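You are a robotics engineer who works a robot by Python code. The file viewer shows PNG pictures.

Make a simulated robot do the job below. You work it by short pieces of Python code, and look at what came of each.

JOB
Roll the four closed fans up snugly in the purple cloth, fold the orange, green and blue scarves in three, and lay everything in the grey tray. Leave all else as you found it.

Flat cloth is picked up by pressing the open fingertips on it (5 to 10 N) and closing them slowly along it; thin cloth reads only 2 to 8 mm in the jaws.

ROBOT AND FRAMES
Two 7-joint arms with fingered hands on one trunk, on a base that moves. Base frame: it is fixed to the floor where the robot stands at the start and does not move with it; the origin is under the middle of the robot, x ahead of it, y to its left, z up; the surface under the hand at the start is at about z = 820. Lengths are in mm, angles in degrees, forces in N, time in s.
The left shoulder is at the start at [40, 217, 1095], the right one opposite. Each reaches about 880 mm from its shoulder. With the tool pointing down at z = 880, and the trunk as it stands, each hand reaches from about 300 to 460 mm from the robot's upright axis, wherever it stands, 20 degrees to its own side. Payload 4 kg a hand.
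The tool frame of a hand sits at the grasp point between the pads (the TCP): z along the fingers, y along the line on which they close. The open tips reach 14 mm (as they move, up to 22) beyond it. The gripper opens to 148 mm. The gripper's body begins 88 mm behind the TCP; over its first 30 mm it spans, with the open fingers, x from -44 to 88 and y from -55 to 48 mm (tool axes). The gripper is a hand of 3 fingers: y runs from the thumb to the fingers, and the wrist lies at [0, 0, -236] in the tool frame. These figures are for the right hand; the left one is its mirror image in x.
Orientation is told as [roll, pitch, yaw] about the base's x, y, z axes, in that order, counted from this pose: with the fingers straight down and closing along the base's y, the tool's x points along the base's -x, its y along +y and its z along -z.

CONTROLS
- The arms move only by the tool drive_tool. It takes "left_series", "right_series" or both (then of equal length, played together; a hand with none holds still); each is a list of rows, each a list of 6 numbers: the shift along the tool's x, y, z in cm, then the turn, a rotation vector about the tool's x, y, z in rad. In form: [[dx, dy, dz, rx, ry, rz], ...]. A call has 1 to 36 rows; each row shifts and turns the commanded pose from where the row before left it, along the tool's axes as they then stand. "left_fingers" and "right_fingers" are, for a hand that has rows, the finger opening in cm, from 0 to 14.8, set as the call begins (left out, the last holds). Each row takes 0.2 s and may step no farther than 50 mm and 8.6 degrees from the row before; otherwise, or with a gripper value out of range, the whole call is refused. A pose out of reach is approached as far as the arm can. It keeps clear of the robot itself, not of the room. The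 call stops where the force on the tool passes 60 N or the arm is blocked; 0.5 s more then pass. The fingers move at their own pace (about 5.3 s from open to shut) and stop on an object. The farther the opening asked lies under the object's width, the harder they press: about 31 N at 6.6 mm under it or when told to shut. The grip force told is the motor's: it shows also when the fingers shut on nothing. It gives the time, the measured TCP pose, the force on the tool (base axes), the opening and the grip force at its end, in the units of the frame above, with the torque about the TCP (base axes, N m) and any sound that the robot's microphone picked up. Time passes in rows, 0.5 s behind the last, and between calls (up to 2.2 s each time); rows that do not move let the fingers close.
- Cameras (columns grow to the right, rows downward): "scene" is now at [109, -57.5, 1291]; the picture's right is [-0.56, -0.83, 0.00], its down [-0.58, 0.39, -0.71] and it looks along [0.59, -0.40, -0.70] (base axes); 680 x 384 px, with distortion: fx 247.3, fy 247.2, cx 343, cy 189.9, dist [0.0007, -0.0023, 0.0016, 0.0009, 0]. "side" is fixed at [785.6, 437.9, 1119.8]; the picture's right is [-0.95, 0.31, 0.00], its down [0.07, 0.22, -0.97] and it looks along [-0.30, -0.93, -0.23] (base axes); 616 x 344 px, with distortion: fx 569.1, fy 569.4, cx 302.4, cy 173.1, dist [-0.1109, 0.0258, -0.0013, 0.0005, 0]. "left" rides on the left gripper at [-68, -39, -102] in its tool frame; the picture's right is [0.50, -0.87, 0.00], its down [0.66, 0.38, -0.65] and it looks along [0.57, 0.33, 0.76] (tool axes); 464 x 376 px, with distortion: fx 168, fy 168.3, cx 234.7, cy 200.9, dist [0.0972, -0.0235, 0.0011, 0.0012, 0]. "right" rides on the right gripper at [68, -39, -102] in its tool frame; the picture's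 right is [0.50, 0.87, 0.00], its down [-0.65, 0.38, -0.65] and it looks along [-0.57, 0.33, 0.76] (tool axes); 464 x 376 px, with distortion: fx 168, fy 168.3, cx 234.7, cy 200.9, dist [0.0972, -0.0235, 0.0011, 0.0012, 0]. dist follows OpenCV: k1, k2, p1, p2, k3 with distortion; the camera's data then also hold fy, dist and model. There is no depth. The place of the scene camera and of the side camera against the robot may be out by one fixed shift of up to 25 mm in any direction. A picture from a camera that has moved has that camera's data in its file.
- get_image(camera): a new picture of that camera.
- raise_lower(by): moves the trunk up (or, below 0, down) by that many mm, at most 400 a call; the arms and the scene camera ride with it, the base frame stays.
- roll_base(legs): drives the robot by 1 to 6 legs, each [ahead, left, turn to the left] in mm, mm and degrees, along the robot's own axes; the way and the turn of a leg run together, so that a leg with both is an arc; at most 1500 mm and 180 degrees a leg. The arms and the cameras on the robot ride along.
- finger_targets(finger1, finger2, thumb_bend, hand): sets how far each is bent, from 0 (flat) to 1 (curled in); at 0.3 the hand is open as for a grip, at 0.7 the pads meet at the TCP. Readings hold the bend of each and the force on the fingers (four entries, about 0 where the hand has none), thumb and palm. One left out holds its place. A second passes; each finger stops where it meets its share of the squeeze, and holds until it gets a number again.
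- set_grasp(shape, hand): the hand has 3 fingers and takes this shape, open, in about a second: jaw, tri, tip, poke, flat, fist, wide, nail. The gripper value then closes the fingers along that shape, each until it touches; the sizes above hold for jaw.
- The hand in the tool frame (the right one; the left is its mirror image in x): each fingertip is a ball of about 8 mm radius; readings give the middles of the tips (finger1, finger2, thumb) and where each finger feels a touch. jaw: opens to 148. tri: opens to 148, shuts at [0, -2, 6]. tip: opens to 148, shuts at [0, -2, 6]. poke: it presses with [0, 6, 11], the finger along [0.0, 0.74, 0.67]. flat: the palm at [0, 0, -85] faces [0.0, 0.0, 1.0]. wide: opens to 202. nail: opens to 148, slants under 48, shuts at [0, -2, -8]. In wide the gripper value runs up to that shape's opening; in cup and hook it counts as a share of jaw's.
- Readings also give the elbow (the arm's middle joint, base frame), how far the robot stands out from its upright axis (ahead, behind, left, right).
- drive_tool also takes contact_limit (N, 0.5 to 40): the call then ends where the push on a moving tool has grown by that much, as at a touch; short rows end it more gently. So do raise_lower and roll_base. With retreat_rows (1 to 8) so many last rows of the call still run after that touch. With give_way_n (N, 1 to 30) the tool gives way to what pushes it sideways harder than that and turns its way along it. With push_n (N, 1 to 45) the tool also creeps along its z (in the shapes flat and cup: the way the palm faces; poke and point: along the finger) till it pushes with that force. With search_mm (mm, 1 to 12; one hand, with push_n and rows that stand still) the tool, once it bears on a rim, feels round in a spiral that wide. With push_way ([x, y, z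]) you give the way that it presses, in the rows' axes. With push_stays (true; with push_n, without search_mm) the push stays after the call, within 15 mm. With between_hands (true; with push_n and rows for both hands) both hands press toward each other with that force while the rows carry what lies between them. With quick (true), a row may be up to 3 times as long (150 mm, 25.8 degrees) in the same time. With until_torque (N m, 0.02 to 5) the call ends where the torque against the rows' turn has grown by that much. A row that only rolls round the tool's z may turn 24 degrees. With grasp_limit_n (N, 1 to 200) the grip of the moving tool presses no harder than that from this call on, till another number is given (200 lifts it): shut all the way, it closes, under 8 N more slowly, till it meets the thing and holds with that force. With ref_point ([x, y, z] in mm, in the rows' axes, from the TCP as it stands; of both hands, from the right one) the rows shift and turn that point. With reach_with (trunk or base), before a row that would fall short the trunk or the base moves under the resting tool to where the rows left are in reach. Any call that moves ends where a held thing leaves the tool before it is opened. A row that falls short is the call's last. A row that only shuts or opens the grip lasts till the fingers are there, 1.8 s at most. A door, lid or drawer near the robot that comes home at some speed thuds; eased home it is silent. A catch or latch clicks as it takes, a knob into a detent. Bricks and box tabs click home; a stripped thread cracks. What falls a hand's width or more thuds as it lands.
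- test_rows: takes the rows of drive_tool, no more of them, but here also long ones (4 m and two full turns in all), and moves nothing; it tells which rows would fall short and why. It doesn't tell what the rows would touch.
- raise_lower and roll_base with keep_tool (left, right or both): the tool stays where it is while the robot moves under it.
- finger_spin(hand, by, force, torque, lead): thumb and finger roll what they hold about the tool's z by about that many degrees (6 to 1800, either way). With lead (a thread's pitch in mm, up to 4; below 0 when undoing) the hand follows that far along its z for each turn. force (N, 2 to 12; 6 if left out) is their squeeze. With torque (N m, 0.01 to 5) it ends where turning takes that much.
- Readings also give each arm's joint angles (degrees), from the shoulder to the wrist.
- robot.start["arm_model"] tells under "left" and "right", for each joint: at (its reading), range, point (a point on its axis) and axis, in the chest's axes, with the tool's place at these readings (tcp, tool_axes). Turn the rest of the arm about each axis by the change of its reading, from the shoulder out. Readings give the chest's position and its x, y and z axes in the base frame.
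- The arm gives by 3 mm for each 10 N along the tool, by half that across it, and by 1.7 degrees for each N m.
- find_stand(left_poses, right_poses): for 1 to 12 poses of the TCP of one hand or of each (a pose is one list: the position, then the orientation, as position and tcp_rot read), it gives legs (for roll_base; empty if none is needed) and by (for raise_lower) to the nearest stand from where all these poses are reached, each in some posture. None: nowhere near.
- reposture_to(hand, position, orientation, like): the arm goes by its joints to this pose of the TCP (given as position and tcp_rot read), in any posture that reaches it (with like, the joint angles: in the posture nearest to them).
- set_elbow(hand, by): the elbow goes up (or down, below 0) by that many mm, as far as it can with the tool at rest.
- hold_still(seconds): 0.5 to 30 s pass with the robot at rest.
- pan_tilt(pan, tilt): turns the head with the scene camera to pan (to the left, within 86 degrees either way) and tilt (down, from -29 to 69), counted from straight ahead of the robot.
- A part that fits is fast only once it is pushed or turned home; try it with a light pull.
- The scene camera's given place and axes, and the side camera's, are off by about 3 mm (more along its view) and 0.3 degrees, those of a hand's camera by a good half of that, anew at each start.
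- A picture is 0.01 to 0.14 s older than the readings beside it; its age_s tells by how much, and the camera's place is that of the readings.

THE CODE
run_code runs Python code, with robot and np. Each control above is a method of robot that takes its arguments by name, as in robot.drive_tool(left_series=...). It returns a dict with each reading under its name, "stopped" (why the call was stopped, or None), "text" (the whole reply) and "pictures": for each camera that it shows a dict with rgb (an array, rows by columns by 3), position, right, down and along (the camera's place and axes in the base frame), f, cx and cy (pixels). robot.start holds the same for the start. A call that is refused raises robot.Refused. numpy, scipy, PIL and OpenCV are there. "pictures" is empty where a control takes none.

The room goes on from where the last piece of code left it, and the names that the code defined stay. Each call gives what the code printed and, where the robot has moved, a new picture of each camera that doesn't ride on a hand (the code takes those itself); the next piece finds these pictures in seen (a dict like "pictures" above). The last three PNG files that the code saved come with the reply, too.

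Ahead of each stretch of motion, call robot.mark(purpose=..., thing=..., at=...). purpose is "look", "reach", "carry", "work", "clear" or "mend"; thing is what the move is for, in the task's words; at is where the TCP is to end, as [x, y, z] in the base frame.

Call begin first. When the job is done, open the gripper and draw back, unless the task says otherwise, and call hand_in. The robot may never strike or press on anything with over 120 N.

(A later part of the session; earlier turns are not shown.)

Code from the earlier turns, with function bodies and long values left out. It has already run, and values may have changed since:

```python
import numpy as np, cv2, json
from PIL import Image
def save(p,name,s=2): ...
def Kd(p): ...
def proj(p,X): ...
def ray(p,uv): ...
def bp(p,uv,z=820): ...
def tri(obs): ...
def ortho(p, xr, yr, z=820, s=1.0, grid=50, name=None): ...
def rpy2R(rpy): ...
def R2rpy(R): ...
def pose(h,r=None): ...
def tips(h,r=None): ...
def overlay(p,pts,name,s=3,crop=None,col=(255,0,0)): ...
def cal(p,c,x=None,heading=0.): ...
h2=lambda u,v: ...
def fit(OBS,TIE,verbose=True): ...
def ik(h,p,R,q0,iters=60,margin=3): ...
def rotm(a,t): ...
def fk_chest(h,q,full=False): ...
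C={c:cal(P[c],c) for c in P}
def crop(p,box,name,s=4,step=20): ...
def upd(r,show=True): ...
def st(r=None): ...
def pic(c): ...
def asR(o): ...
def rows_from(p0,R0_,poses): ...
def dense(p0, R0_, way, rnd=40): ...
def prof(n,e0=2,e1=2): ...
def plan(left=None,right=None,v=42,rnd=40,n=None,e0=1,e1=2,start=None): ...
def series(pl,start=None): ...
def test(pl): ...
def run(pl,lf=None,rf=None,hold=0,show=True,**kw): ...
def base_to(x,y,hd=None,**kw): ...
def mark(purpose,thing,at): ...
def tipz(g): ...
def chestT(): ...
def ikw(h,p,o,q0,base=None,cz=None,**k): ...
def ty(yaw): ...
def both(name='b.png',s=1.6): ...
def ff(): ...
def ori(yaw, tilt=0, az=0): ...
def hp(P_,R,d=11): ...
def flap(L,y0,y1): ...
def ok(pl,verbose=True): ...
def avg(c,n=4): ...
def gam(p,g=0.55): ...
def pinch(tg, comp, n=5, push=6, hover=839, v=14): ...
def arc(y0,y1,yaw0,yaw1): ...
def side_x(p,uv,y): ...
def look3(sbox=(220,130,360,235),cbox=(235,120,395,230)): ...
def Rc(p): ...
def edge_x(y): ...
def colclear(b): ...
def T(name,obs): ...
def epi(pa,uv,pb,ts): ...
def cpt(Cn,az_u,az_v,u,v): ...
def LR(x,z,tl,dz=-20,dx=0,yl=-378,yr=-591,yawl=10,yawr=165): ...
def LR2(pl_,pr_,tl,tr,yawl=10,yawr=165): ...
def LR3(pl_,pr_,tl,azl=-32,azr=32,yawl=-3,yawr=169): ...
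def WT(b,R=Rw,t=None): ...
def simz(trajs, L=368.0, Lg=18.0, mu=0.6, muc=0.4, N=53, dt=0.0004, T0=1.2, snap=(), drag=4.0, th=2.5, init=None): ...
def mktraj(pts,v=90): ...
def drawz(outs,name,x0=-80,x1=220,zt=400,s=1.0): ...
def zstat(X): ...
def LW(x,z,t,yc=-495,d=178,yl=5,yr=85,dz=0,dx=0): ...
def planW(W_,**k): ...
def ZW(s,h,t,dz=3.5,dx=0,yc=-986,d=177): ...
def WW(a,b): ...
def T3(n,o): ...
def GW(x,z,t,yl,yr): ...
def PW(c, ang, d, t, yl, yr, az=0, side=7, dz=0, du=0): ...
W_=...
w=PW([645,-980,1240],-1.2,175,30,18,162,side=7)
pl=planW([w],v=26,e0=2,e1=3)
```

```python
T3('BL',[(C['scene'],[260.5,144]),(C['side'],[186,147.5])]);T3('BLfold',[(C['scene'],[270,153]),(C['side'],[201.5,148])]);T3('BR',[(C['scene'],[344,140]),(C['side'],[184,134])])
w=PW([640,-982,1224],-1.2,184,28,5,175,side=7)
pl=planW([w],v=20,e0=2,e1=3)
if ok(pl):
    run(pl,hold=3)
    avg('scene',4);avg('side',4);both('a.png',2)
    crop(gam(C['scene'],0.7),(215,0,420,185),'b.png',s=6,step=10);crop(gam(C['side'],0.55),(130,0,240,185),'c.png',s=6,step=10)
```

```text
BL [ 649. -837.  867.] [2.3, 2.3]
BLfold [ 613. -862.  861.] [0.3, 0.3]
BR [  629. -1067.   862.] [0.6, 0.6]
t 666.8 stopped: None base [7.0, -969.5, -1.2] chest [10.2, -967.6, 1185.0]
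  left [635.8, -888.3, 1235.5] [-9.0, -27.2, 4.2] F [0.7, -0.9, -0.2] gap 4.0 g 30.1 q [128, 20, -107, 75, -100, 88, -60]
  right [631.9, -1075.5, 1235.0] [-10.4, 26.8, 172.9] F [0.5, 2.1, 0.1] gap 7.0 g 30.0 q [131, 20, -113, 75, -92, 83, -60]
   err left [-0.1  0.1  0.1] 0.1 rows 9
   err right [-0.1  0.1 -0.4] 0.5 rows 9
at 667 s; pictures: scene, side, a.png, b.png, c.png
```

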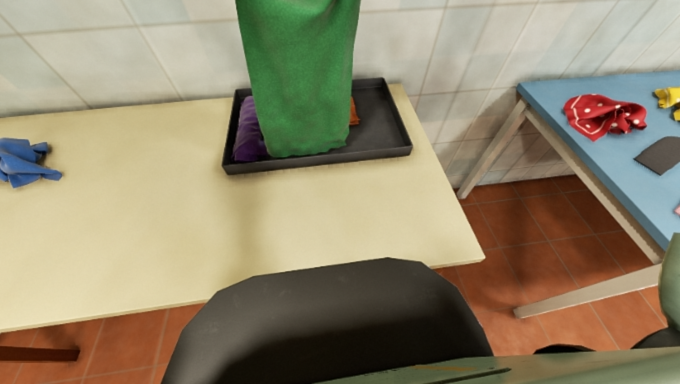

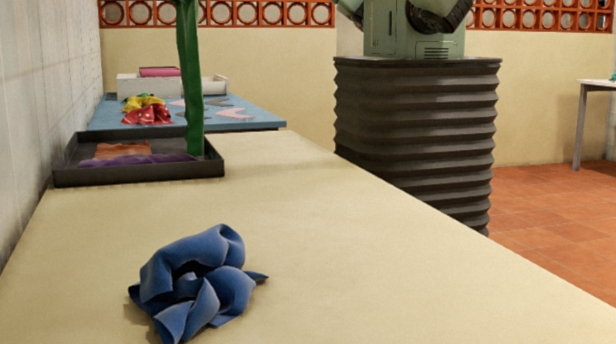

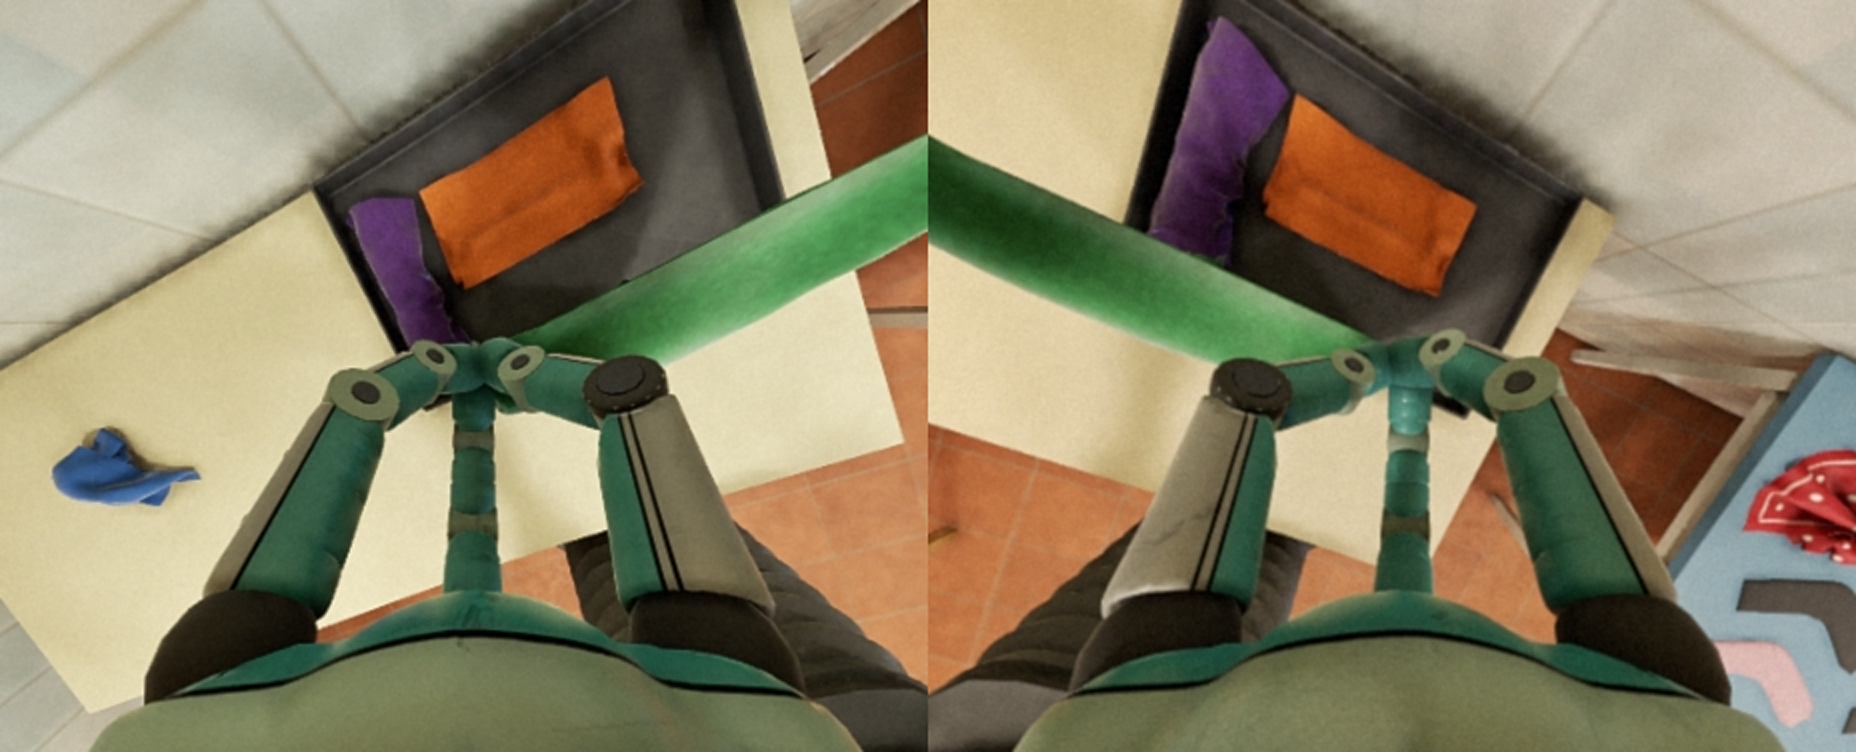

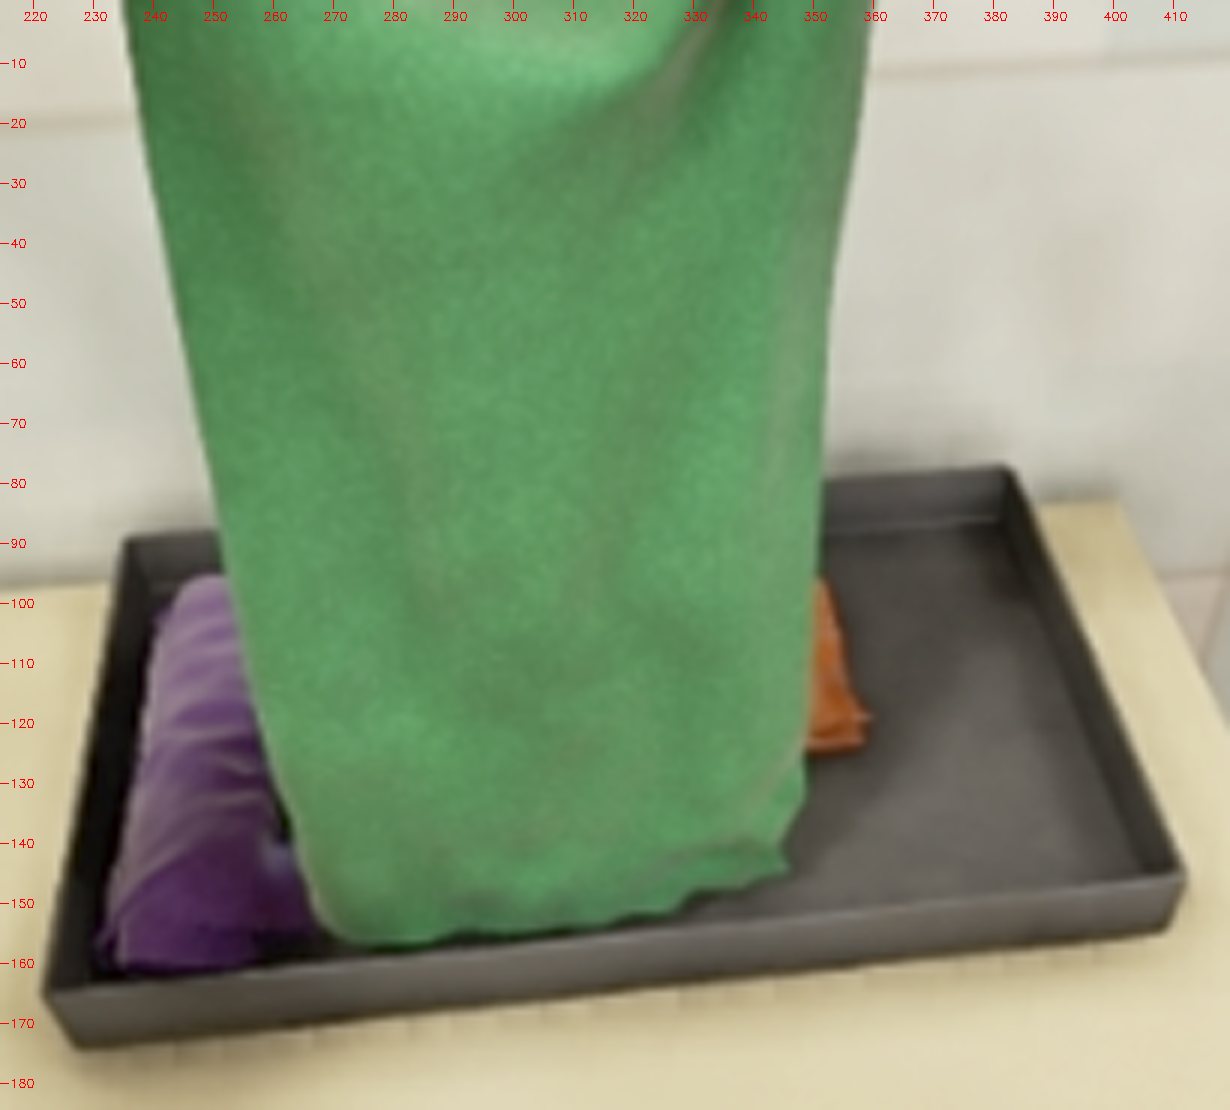

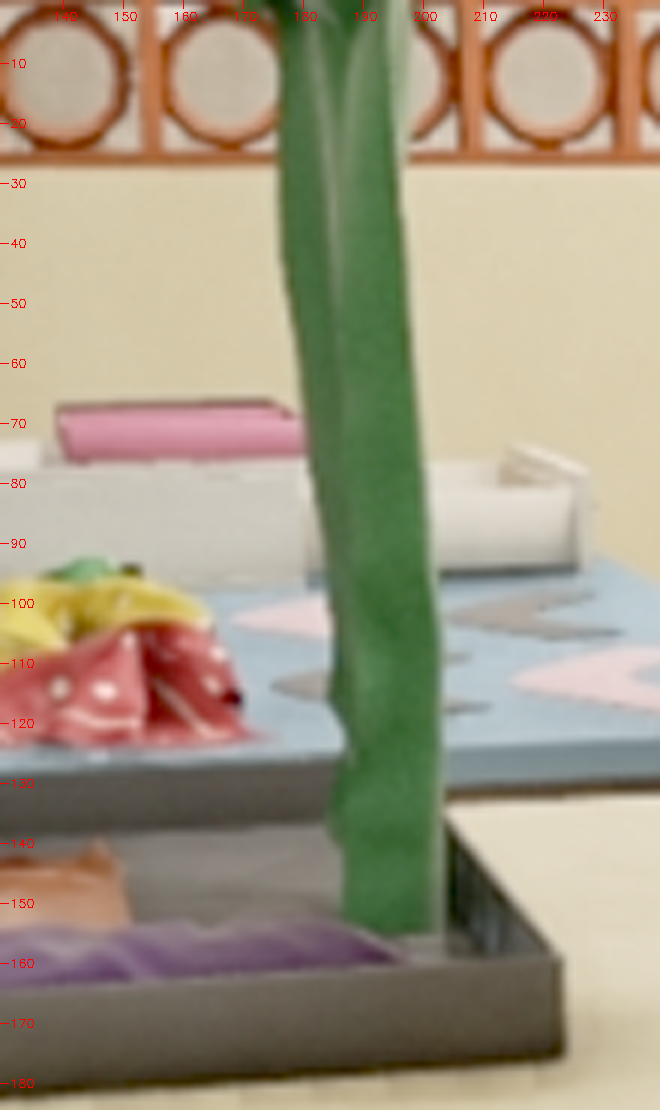

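```python
tr=[]
for (a,za,b,zb) in [(-45,270,125,135),(-45,260,125,130),(-35,270,120,140),(-45,270,135,135)]:
    tr.append(mktraj([(125,398,-28),(118,380,-28),(a,za,-35),(b,zb,-20),(85,90,-20),(12,15,-20)]))
o=simz(tr+tr,L=388,N=56,Lg=[18]*4+[13]*4,snap=np.arange(0,7,0.6))
for z in zstat(o[-1]): print(z)
print('hang',398-o[0][:,-1].imag,o[0][:,-1].real)
drawz(o,'a.png',s=1.2,zt=420)
```

```text
{'free': 133, 'folds': [-4, 119], 'hold': 12, 'hmax': 18}
{'free': 133, 'folds': [-6, 117], 'hold': 12, 'hmax': 19}
{'free': 133, 'folds': [-2, 120], 'hold': 12, 'hmax': 18}
{'free': 133, 'folds': [0, 123], 'hold': 12, 'hmax': 19}
{'free': 132, 'folds': [-7, 119], 'hold': 12, 'hmax': 13}
{'free': 132, 'folds': [-9, 114], 'hold': 12, 'hmax': 14}
{'free': 132, 'folds': [-7, 119], 'hold': 12, 'hmax': 13}
{'free': 132, 'folds': [-3, 121], 'hold': 12, 'hmax': 14}
hang [388.24744944 388.24744944 388.24744944 388.24744944 388.3803592
 388.3803592  388.3803592  388.3803592 ] [133.28033994 133.28033994 133.28033994 133.28033994 132.21151076
 132.21151076 132.21151076 132.21151076]
at 667 s; pictures: a.png
```

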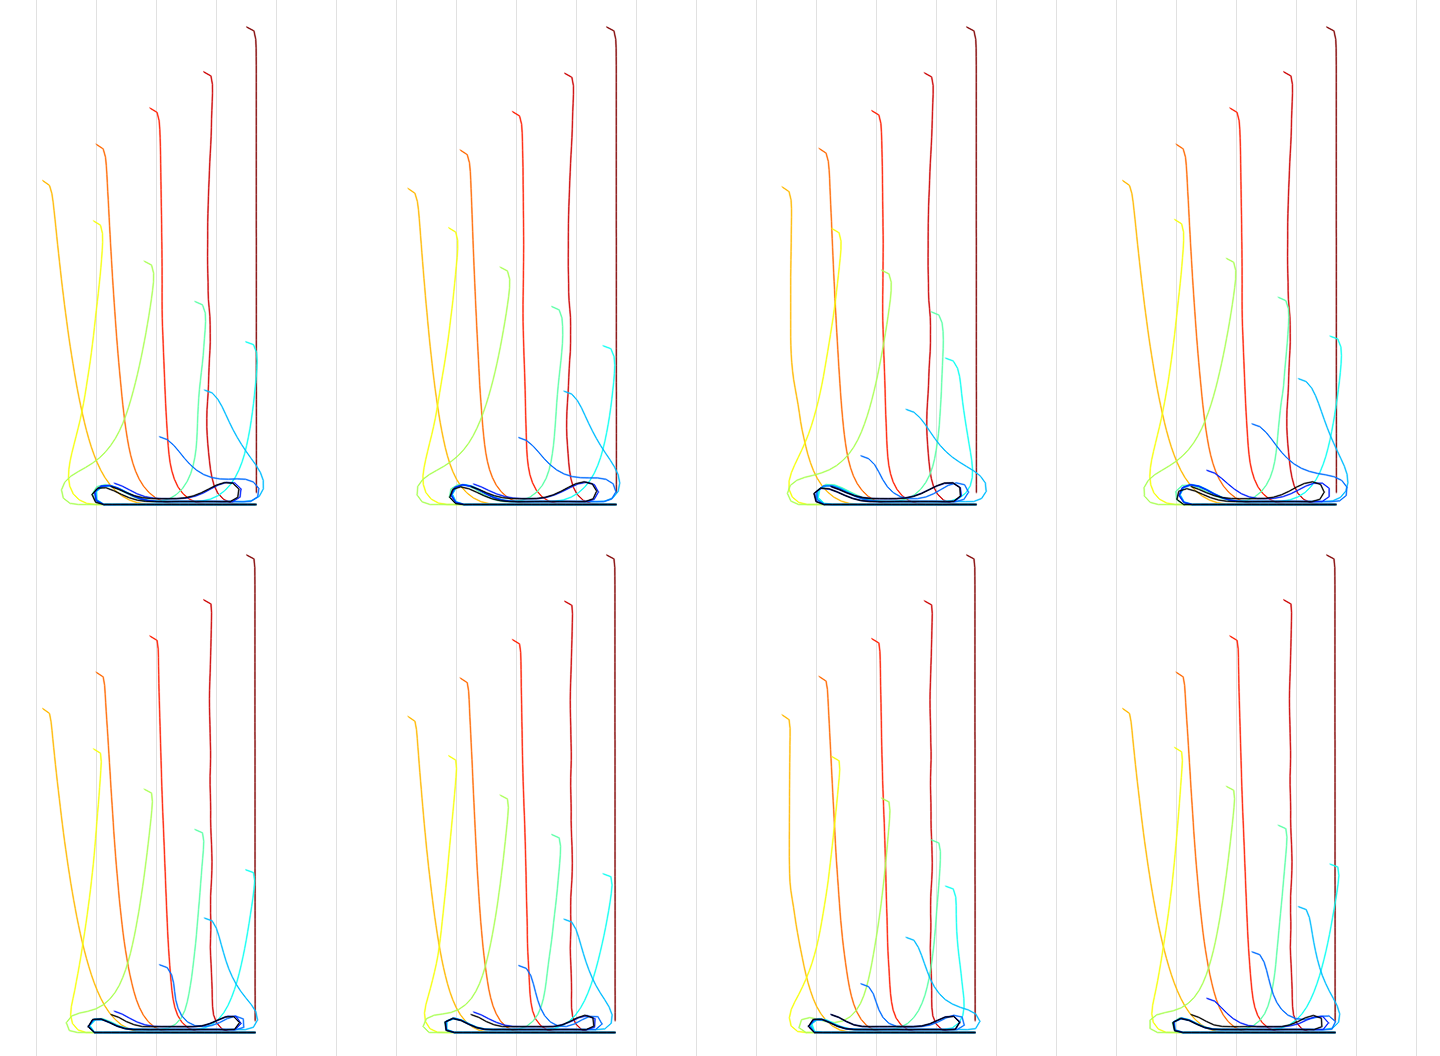

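```python
import inspect
st()
```

```text
t 666.8 stopped: None base [7.0, -969.5, -1.2] chest [10.2, -967.6, 1185.0]
  left [635.8, -888.3, 1235.5] [-9.0, -27.2, 4.2] F [0.7, -0.9, -0.2] gap 4.0 g 30.1 q [128, 20, -107, 75, -100, 88, -60]
  right [631.9, -1075.5, 1235.0] [-10.4, 26.8, 172.9] F [0.5, 2.1, 0.1] gap 7.0 g 30.0 q [131, 20, -113, 75, -92, 83, -60]
at 667 s; pictures: none, as the robot has not moved
```

```python
avg('scene',3);avg('side',3)
a=cv2.resize(C['scene']['rgb'],None,fx=2,fy=2,interpolation=cv2.INTER_CUBIC);Image.fromarray(a).save('sc.png')
crop(C['side'],(0,0,300,220),'sd.png',4,20)
both('b.png',1.8)
print(C['scene']['position'],C['scene']['along'])
```

```text
[ 123.67450419 -982.16499258 1350.73569978] [ 0.56495839 -0.09079792 -0.82010838]
at 667 s; pictures: sc.png, sd.png, b.png
```

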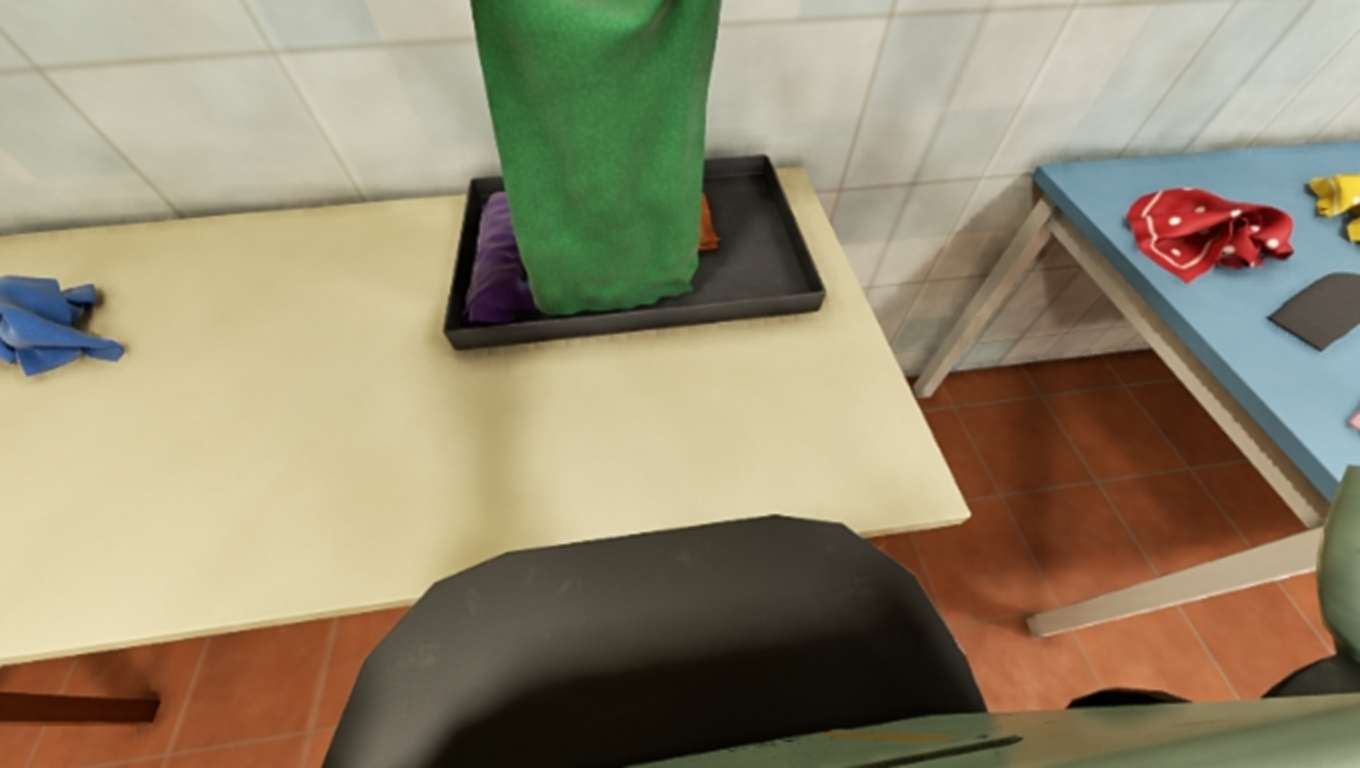

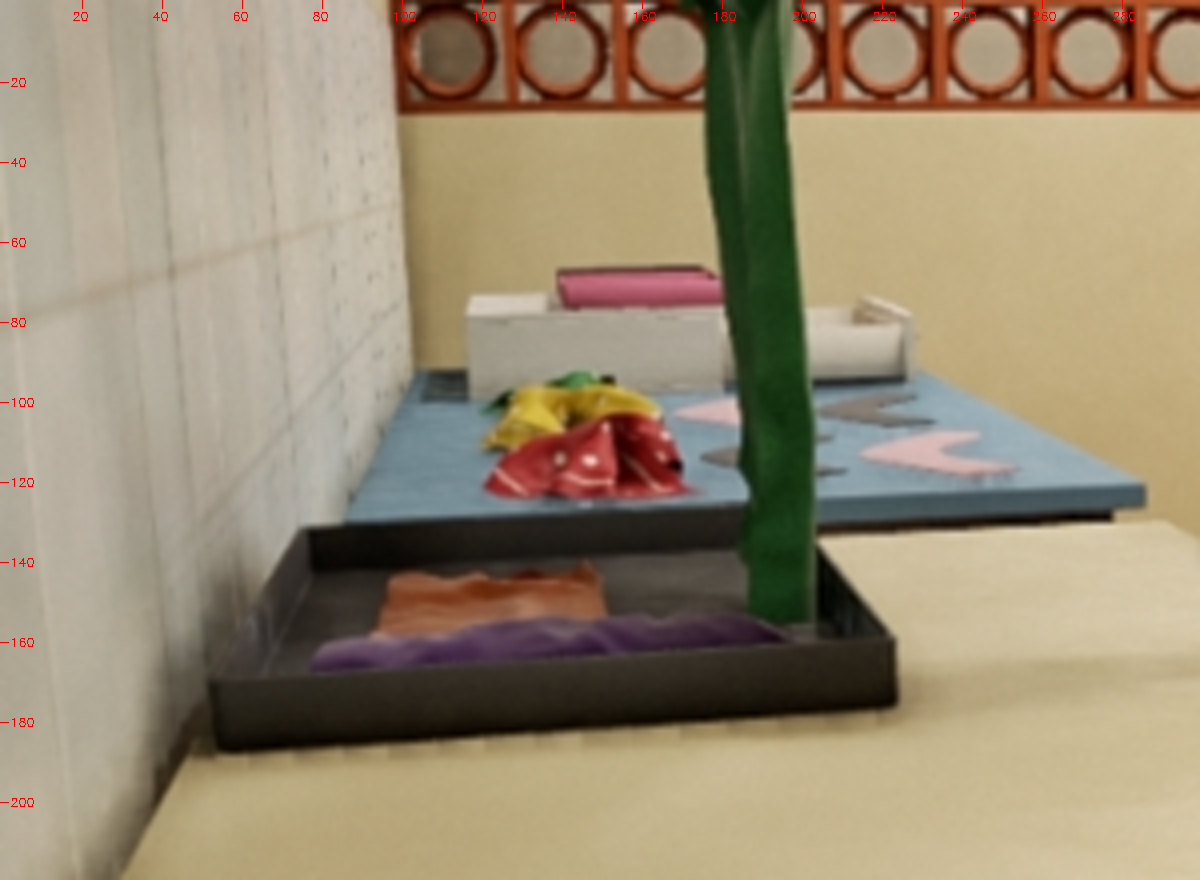

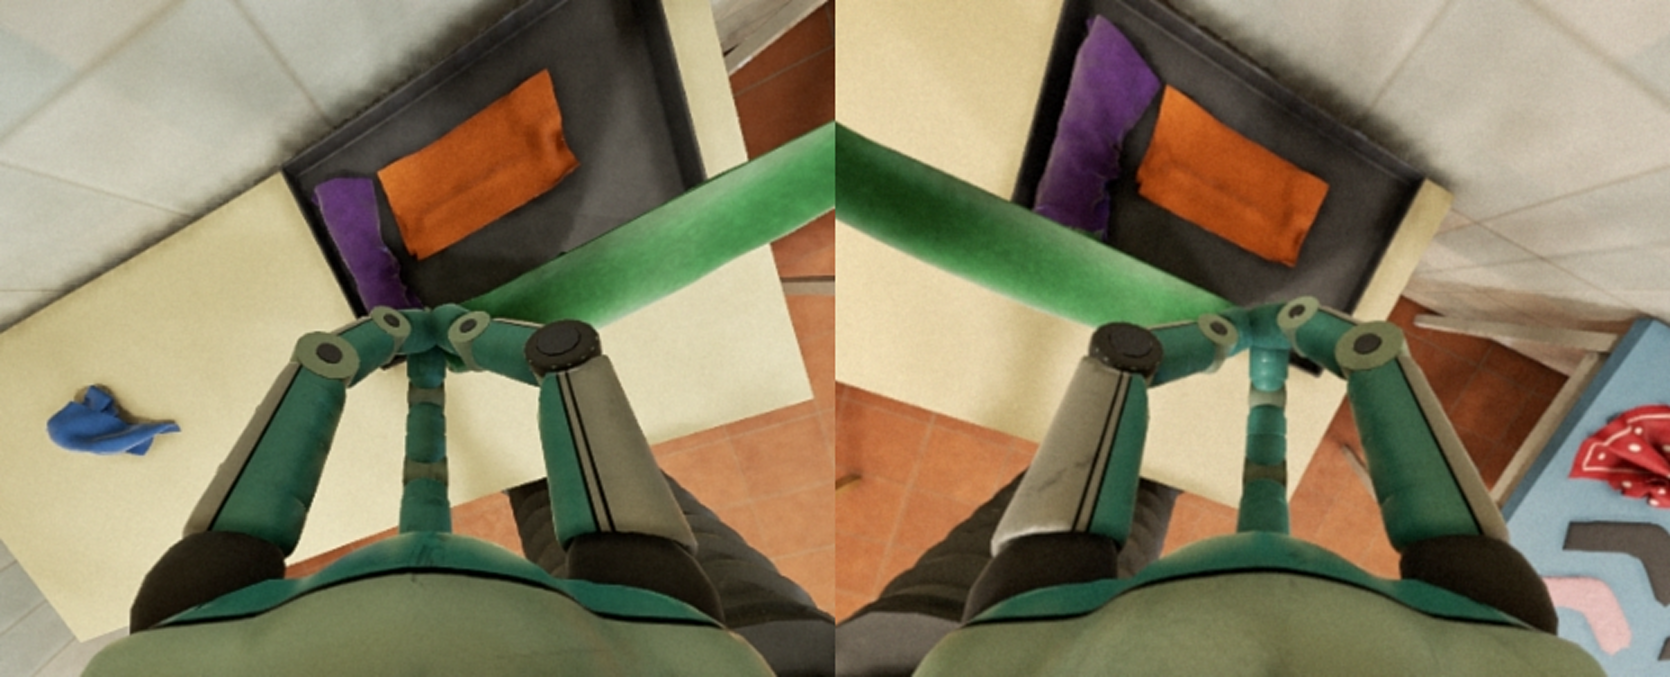

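```python
crop(C['scene'],(215,80,420,185),'sc.png',6,10)
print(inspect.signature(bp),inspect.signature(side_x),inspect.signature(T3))
for uv in [(270,155),(300,155.5),(330,150),(346,145),(348,130)]:
    print(uv,[np.round(bp(C['scene'],uv,z)) .tolist() for z in (835,845,855)])
W1=[PW([628,-1000,1204],-1.2,184,28,5,175),PW([668,-1018,1175],-1.2,184,30,5,175),PW([780,-1014,1092],-1.2,184,40,5,175)]
pl=planW(W1,v=18,rnd=15);print(len(pl['left']),ok(pl))
```

```text
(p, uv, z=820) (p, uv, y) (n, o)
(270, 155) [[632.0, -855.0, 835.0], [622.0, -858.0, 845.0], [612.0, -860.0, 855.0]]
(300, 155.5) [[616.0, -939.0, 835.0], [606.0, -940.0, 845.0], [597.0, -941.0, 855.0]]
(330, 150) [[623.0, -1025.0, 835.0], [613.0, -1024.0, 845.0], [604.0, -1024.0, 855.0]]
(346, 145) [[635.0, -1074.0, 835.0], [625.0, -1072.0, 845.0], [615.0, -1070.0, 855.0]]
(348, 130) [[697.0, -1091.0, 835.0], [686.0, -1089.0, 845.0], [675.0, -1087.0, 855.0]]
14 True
at 667 s; pictures: scene, side, sc.png
```

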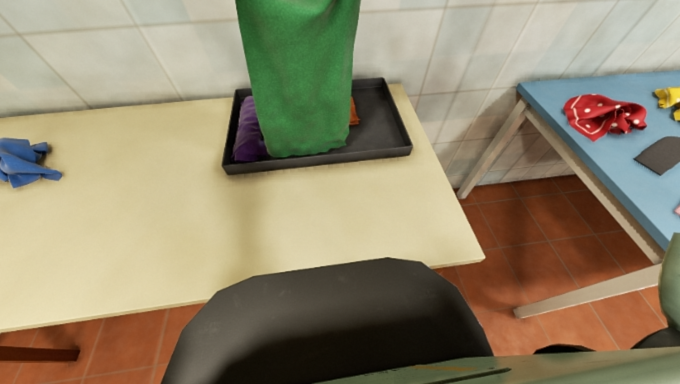

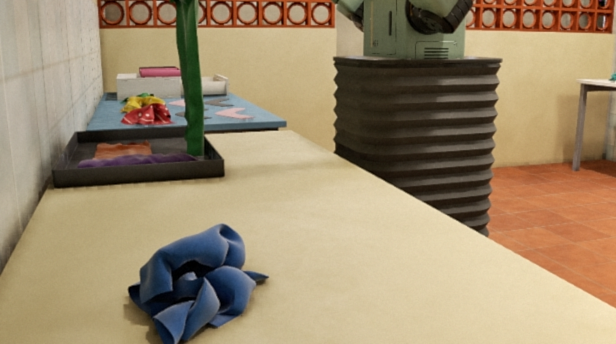

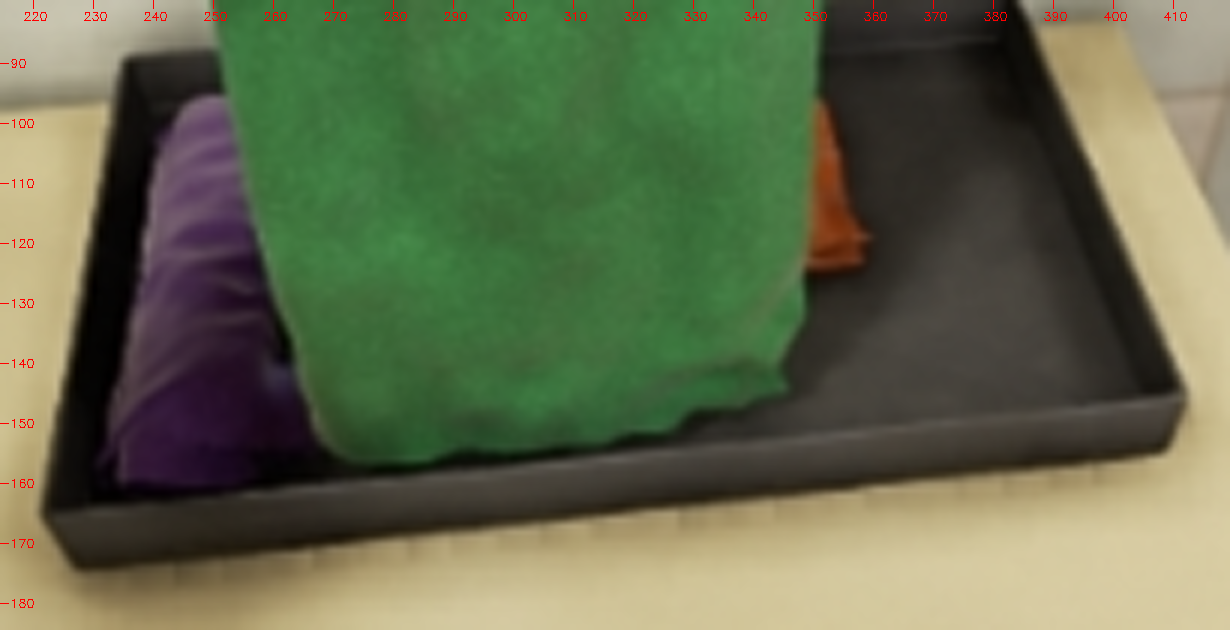

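```python
mark('work','fold the green scarf in three into the grey tray',[668,-1018,1175])
W1=[PW([632,-1002,1207],-1.2,184,28,5,175),PW([676,-1020,1172],-1.2,184,30,5,175)]
pl=planW(W1,v=14,rnd=12)
if ok(pl): run(pl)
avg('scene',3);avg('side',3)
crop(C['scene'],(215,60,420,185),'sc.png',6,10)
crop(C['side'],(40,40,260,200),'sd.png',5,10)
both('b.png',1.8)
```

```text
t 669.2 stopped: None base [7.0, -969.5, -1.2] chest [10.7, -968.1, 1185.0]
  left [671.1, -927.1, 1183.1] [-9.1, -29.2, 4.3] F [-0.1, -0.5, -0.2] gap 4.0 g 29.6 q [121, 15, -107, 72, -103, 82, -54]
  right [667.4, -1113.7, 1183.2] [-10.4, 29.4, 173.0] F [-0.4, 1.6, 0.4] gap 7.0 g 29.8 q [125, 25, -114, 77, -96, 75, -58]
   err left [-0.4 -0.7 -0.1] 0.1 rows 8
   err right [-0.2 -0.1  0. ] 0.2 rows 8
at 670 s; pictures: scene, side, sc.png, sd.png, b.png
```

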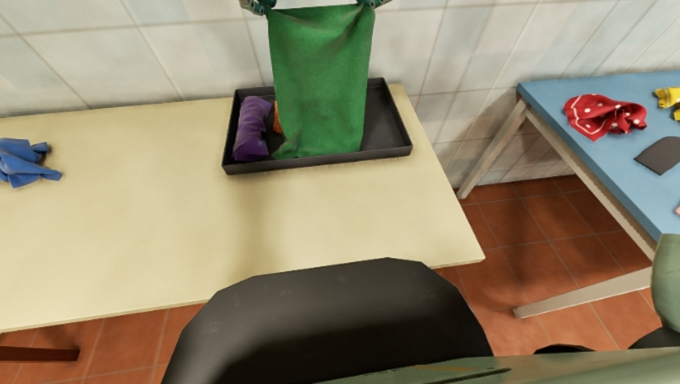

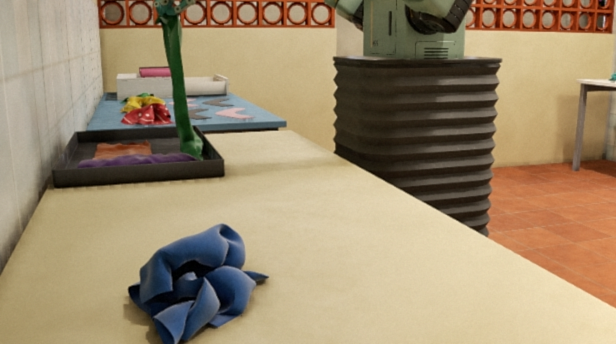

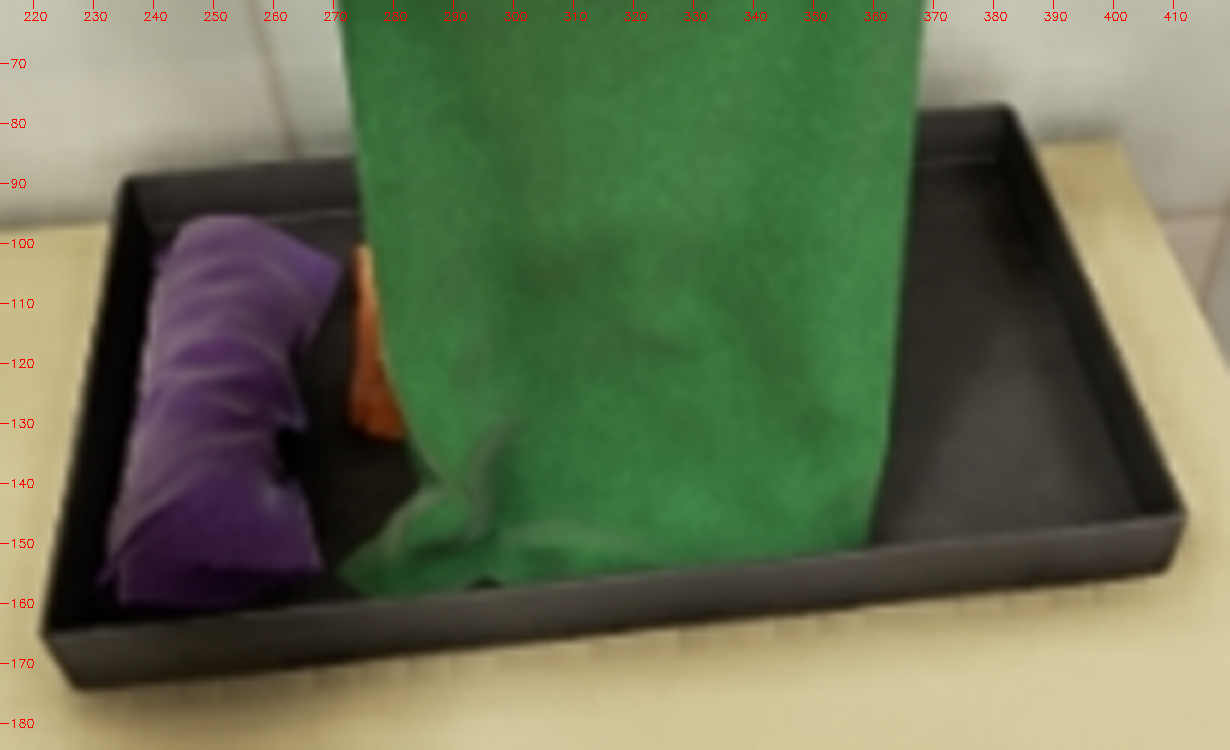

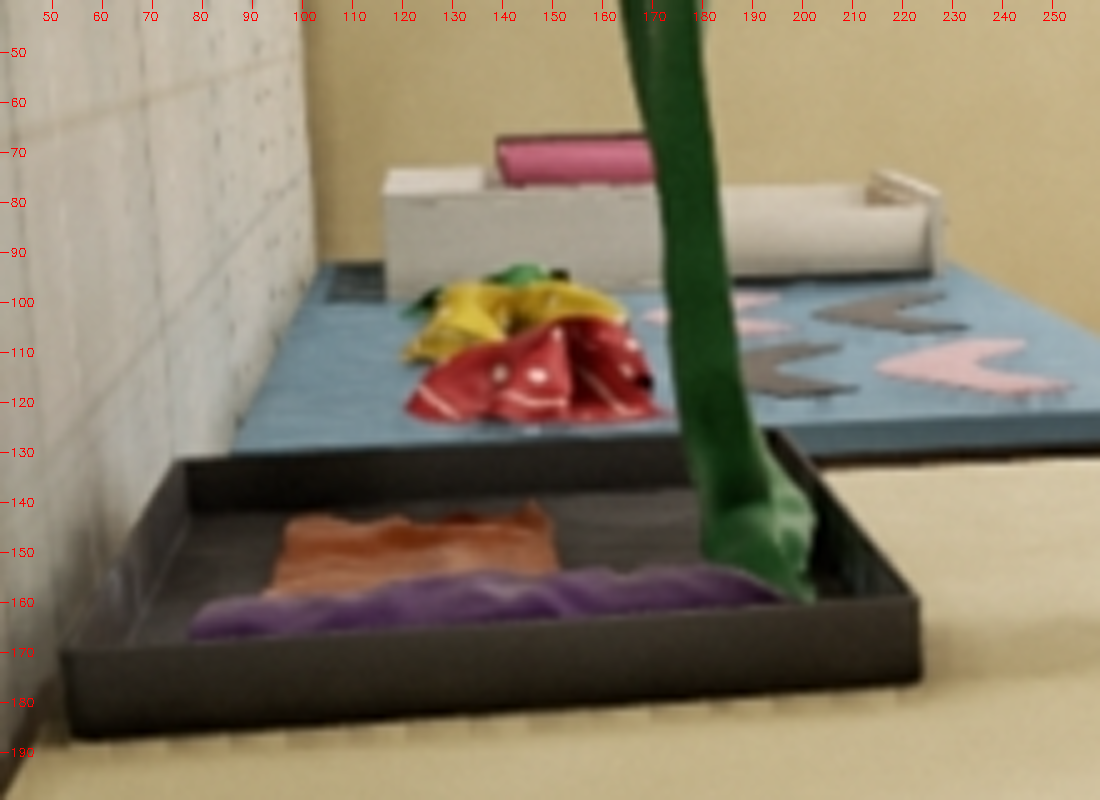

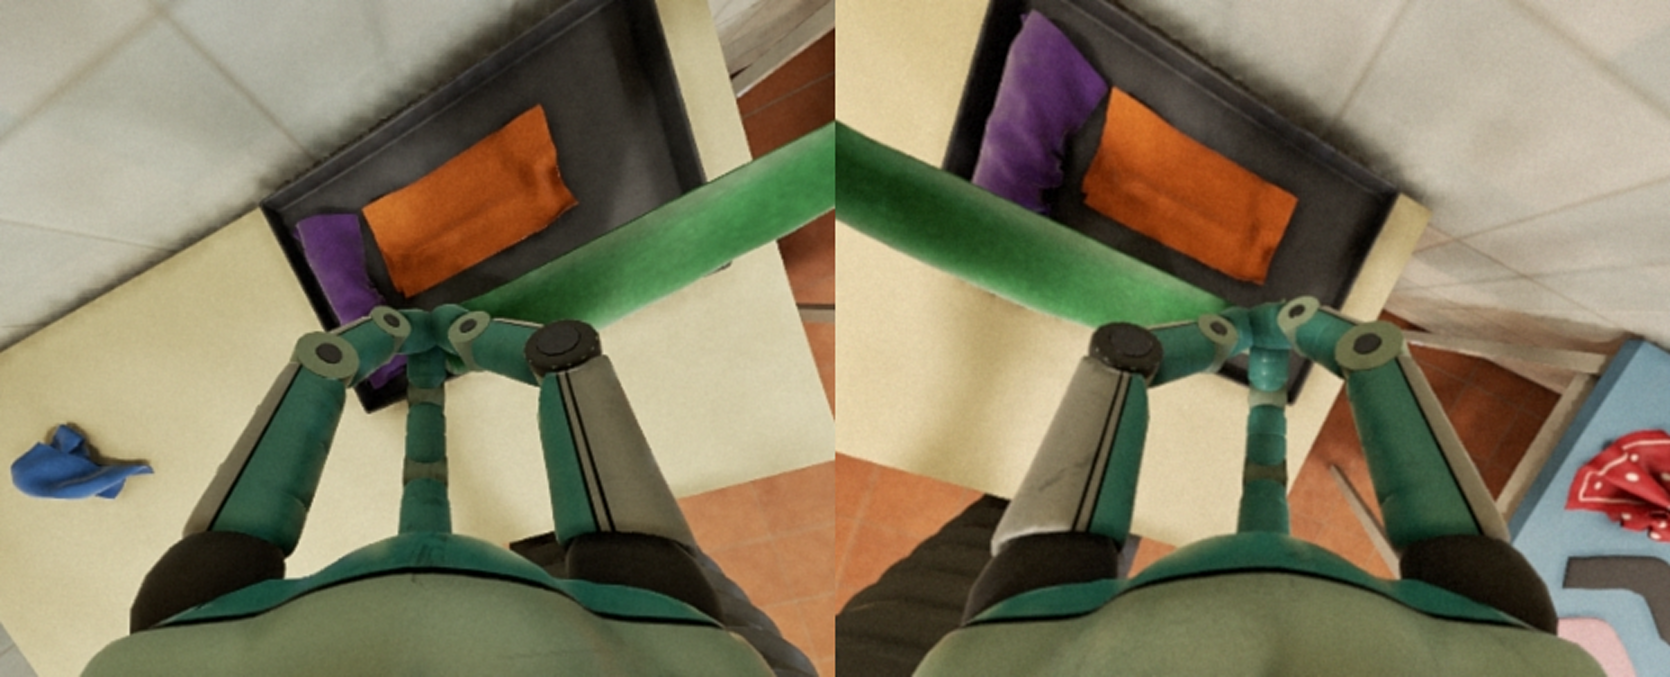

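```python
mark('work','fold the green scarf in three into the grey tray',[785,-1014,1094])
W1=[PW([785,-1014,1094],-1.2,184,40,5,175)]
pl=planW(W1,v=20,rnd=12)
if ok(pl): run(pl)
avg('scene',3);avg('side',3)
crop(C['scene'],(215,40,420,185),'sc.png',6,10)
crop(C['side'],(40,20,260,200),'sd.png',5,10)
both('b.png',1.8)
```

```text
t 673.1 stopped: None base [7.0, -969.5, -1.2] chest [11.1, -968.0, 1185.0]
  left [779.1, -920.0, 1103.9] [-10.1, -39.1, 4.9] F [-0.3, -0.6, -0.5] gap 4.0 g 29.9 q [107, 10, -108, 55, -110, 64, -55]
  right [775.1, -1106.9, 1104.5] [-12.0, 39.1, 171.8] F [0.0, 1.8, 0.0] gap 7.0 g 30.1 q [110, 18, -113, 60, -103, 58, -56]
   err left [ 0.4  0.4 -0. ] 0.2 rows 8
   err right [0.3 0.7 0.6] 0.3 rows 8
at 673 s; pictures: scene, side, sc.png, sd.png, b.png
```

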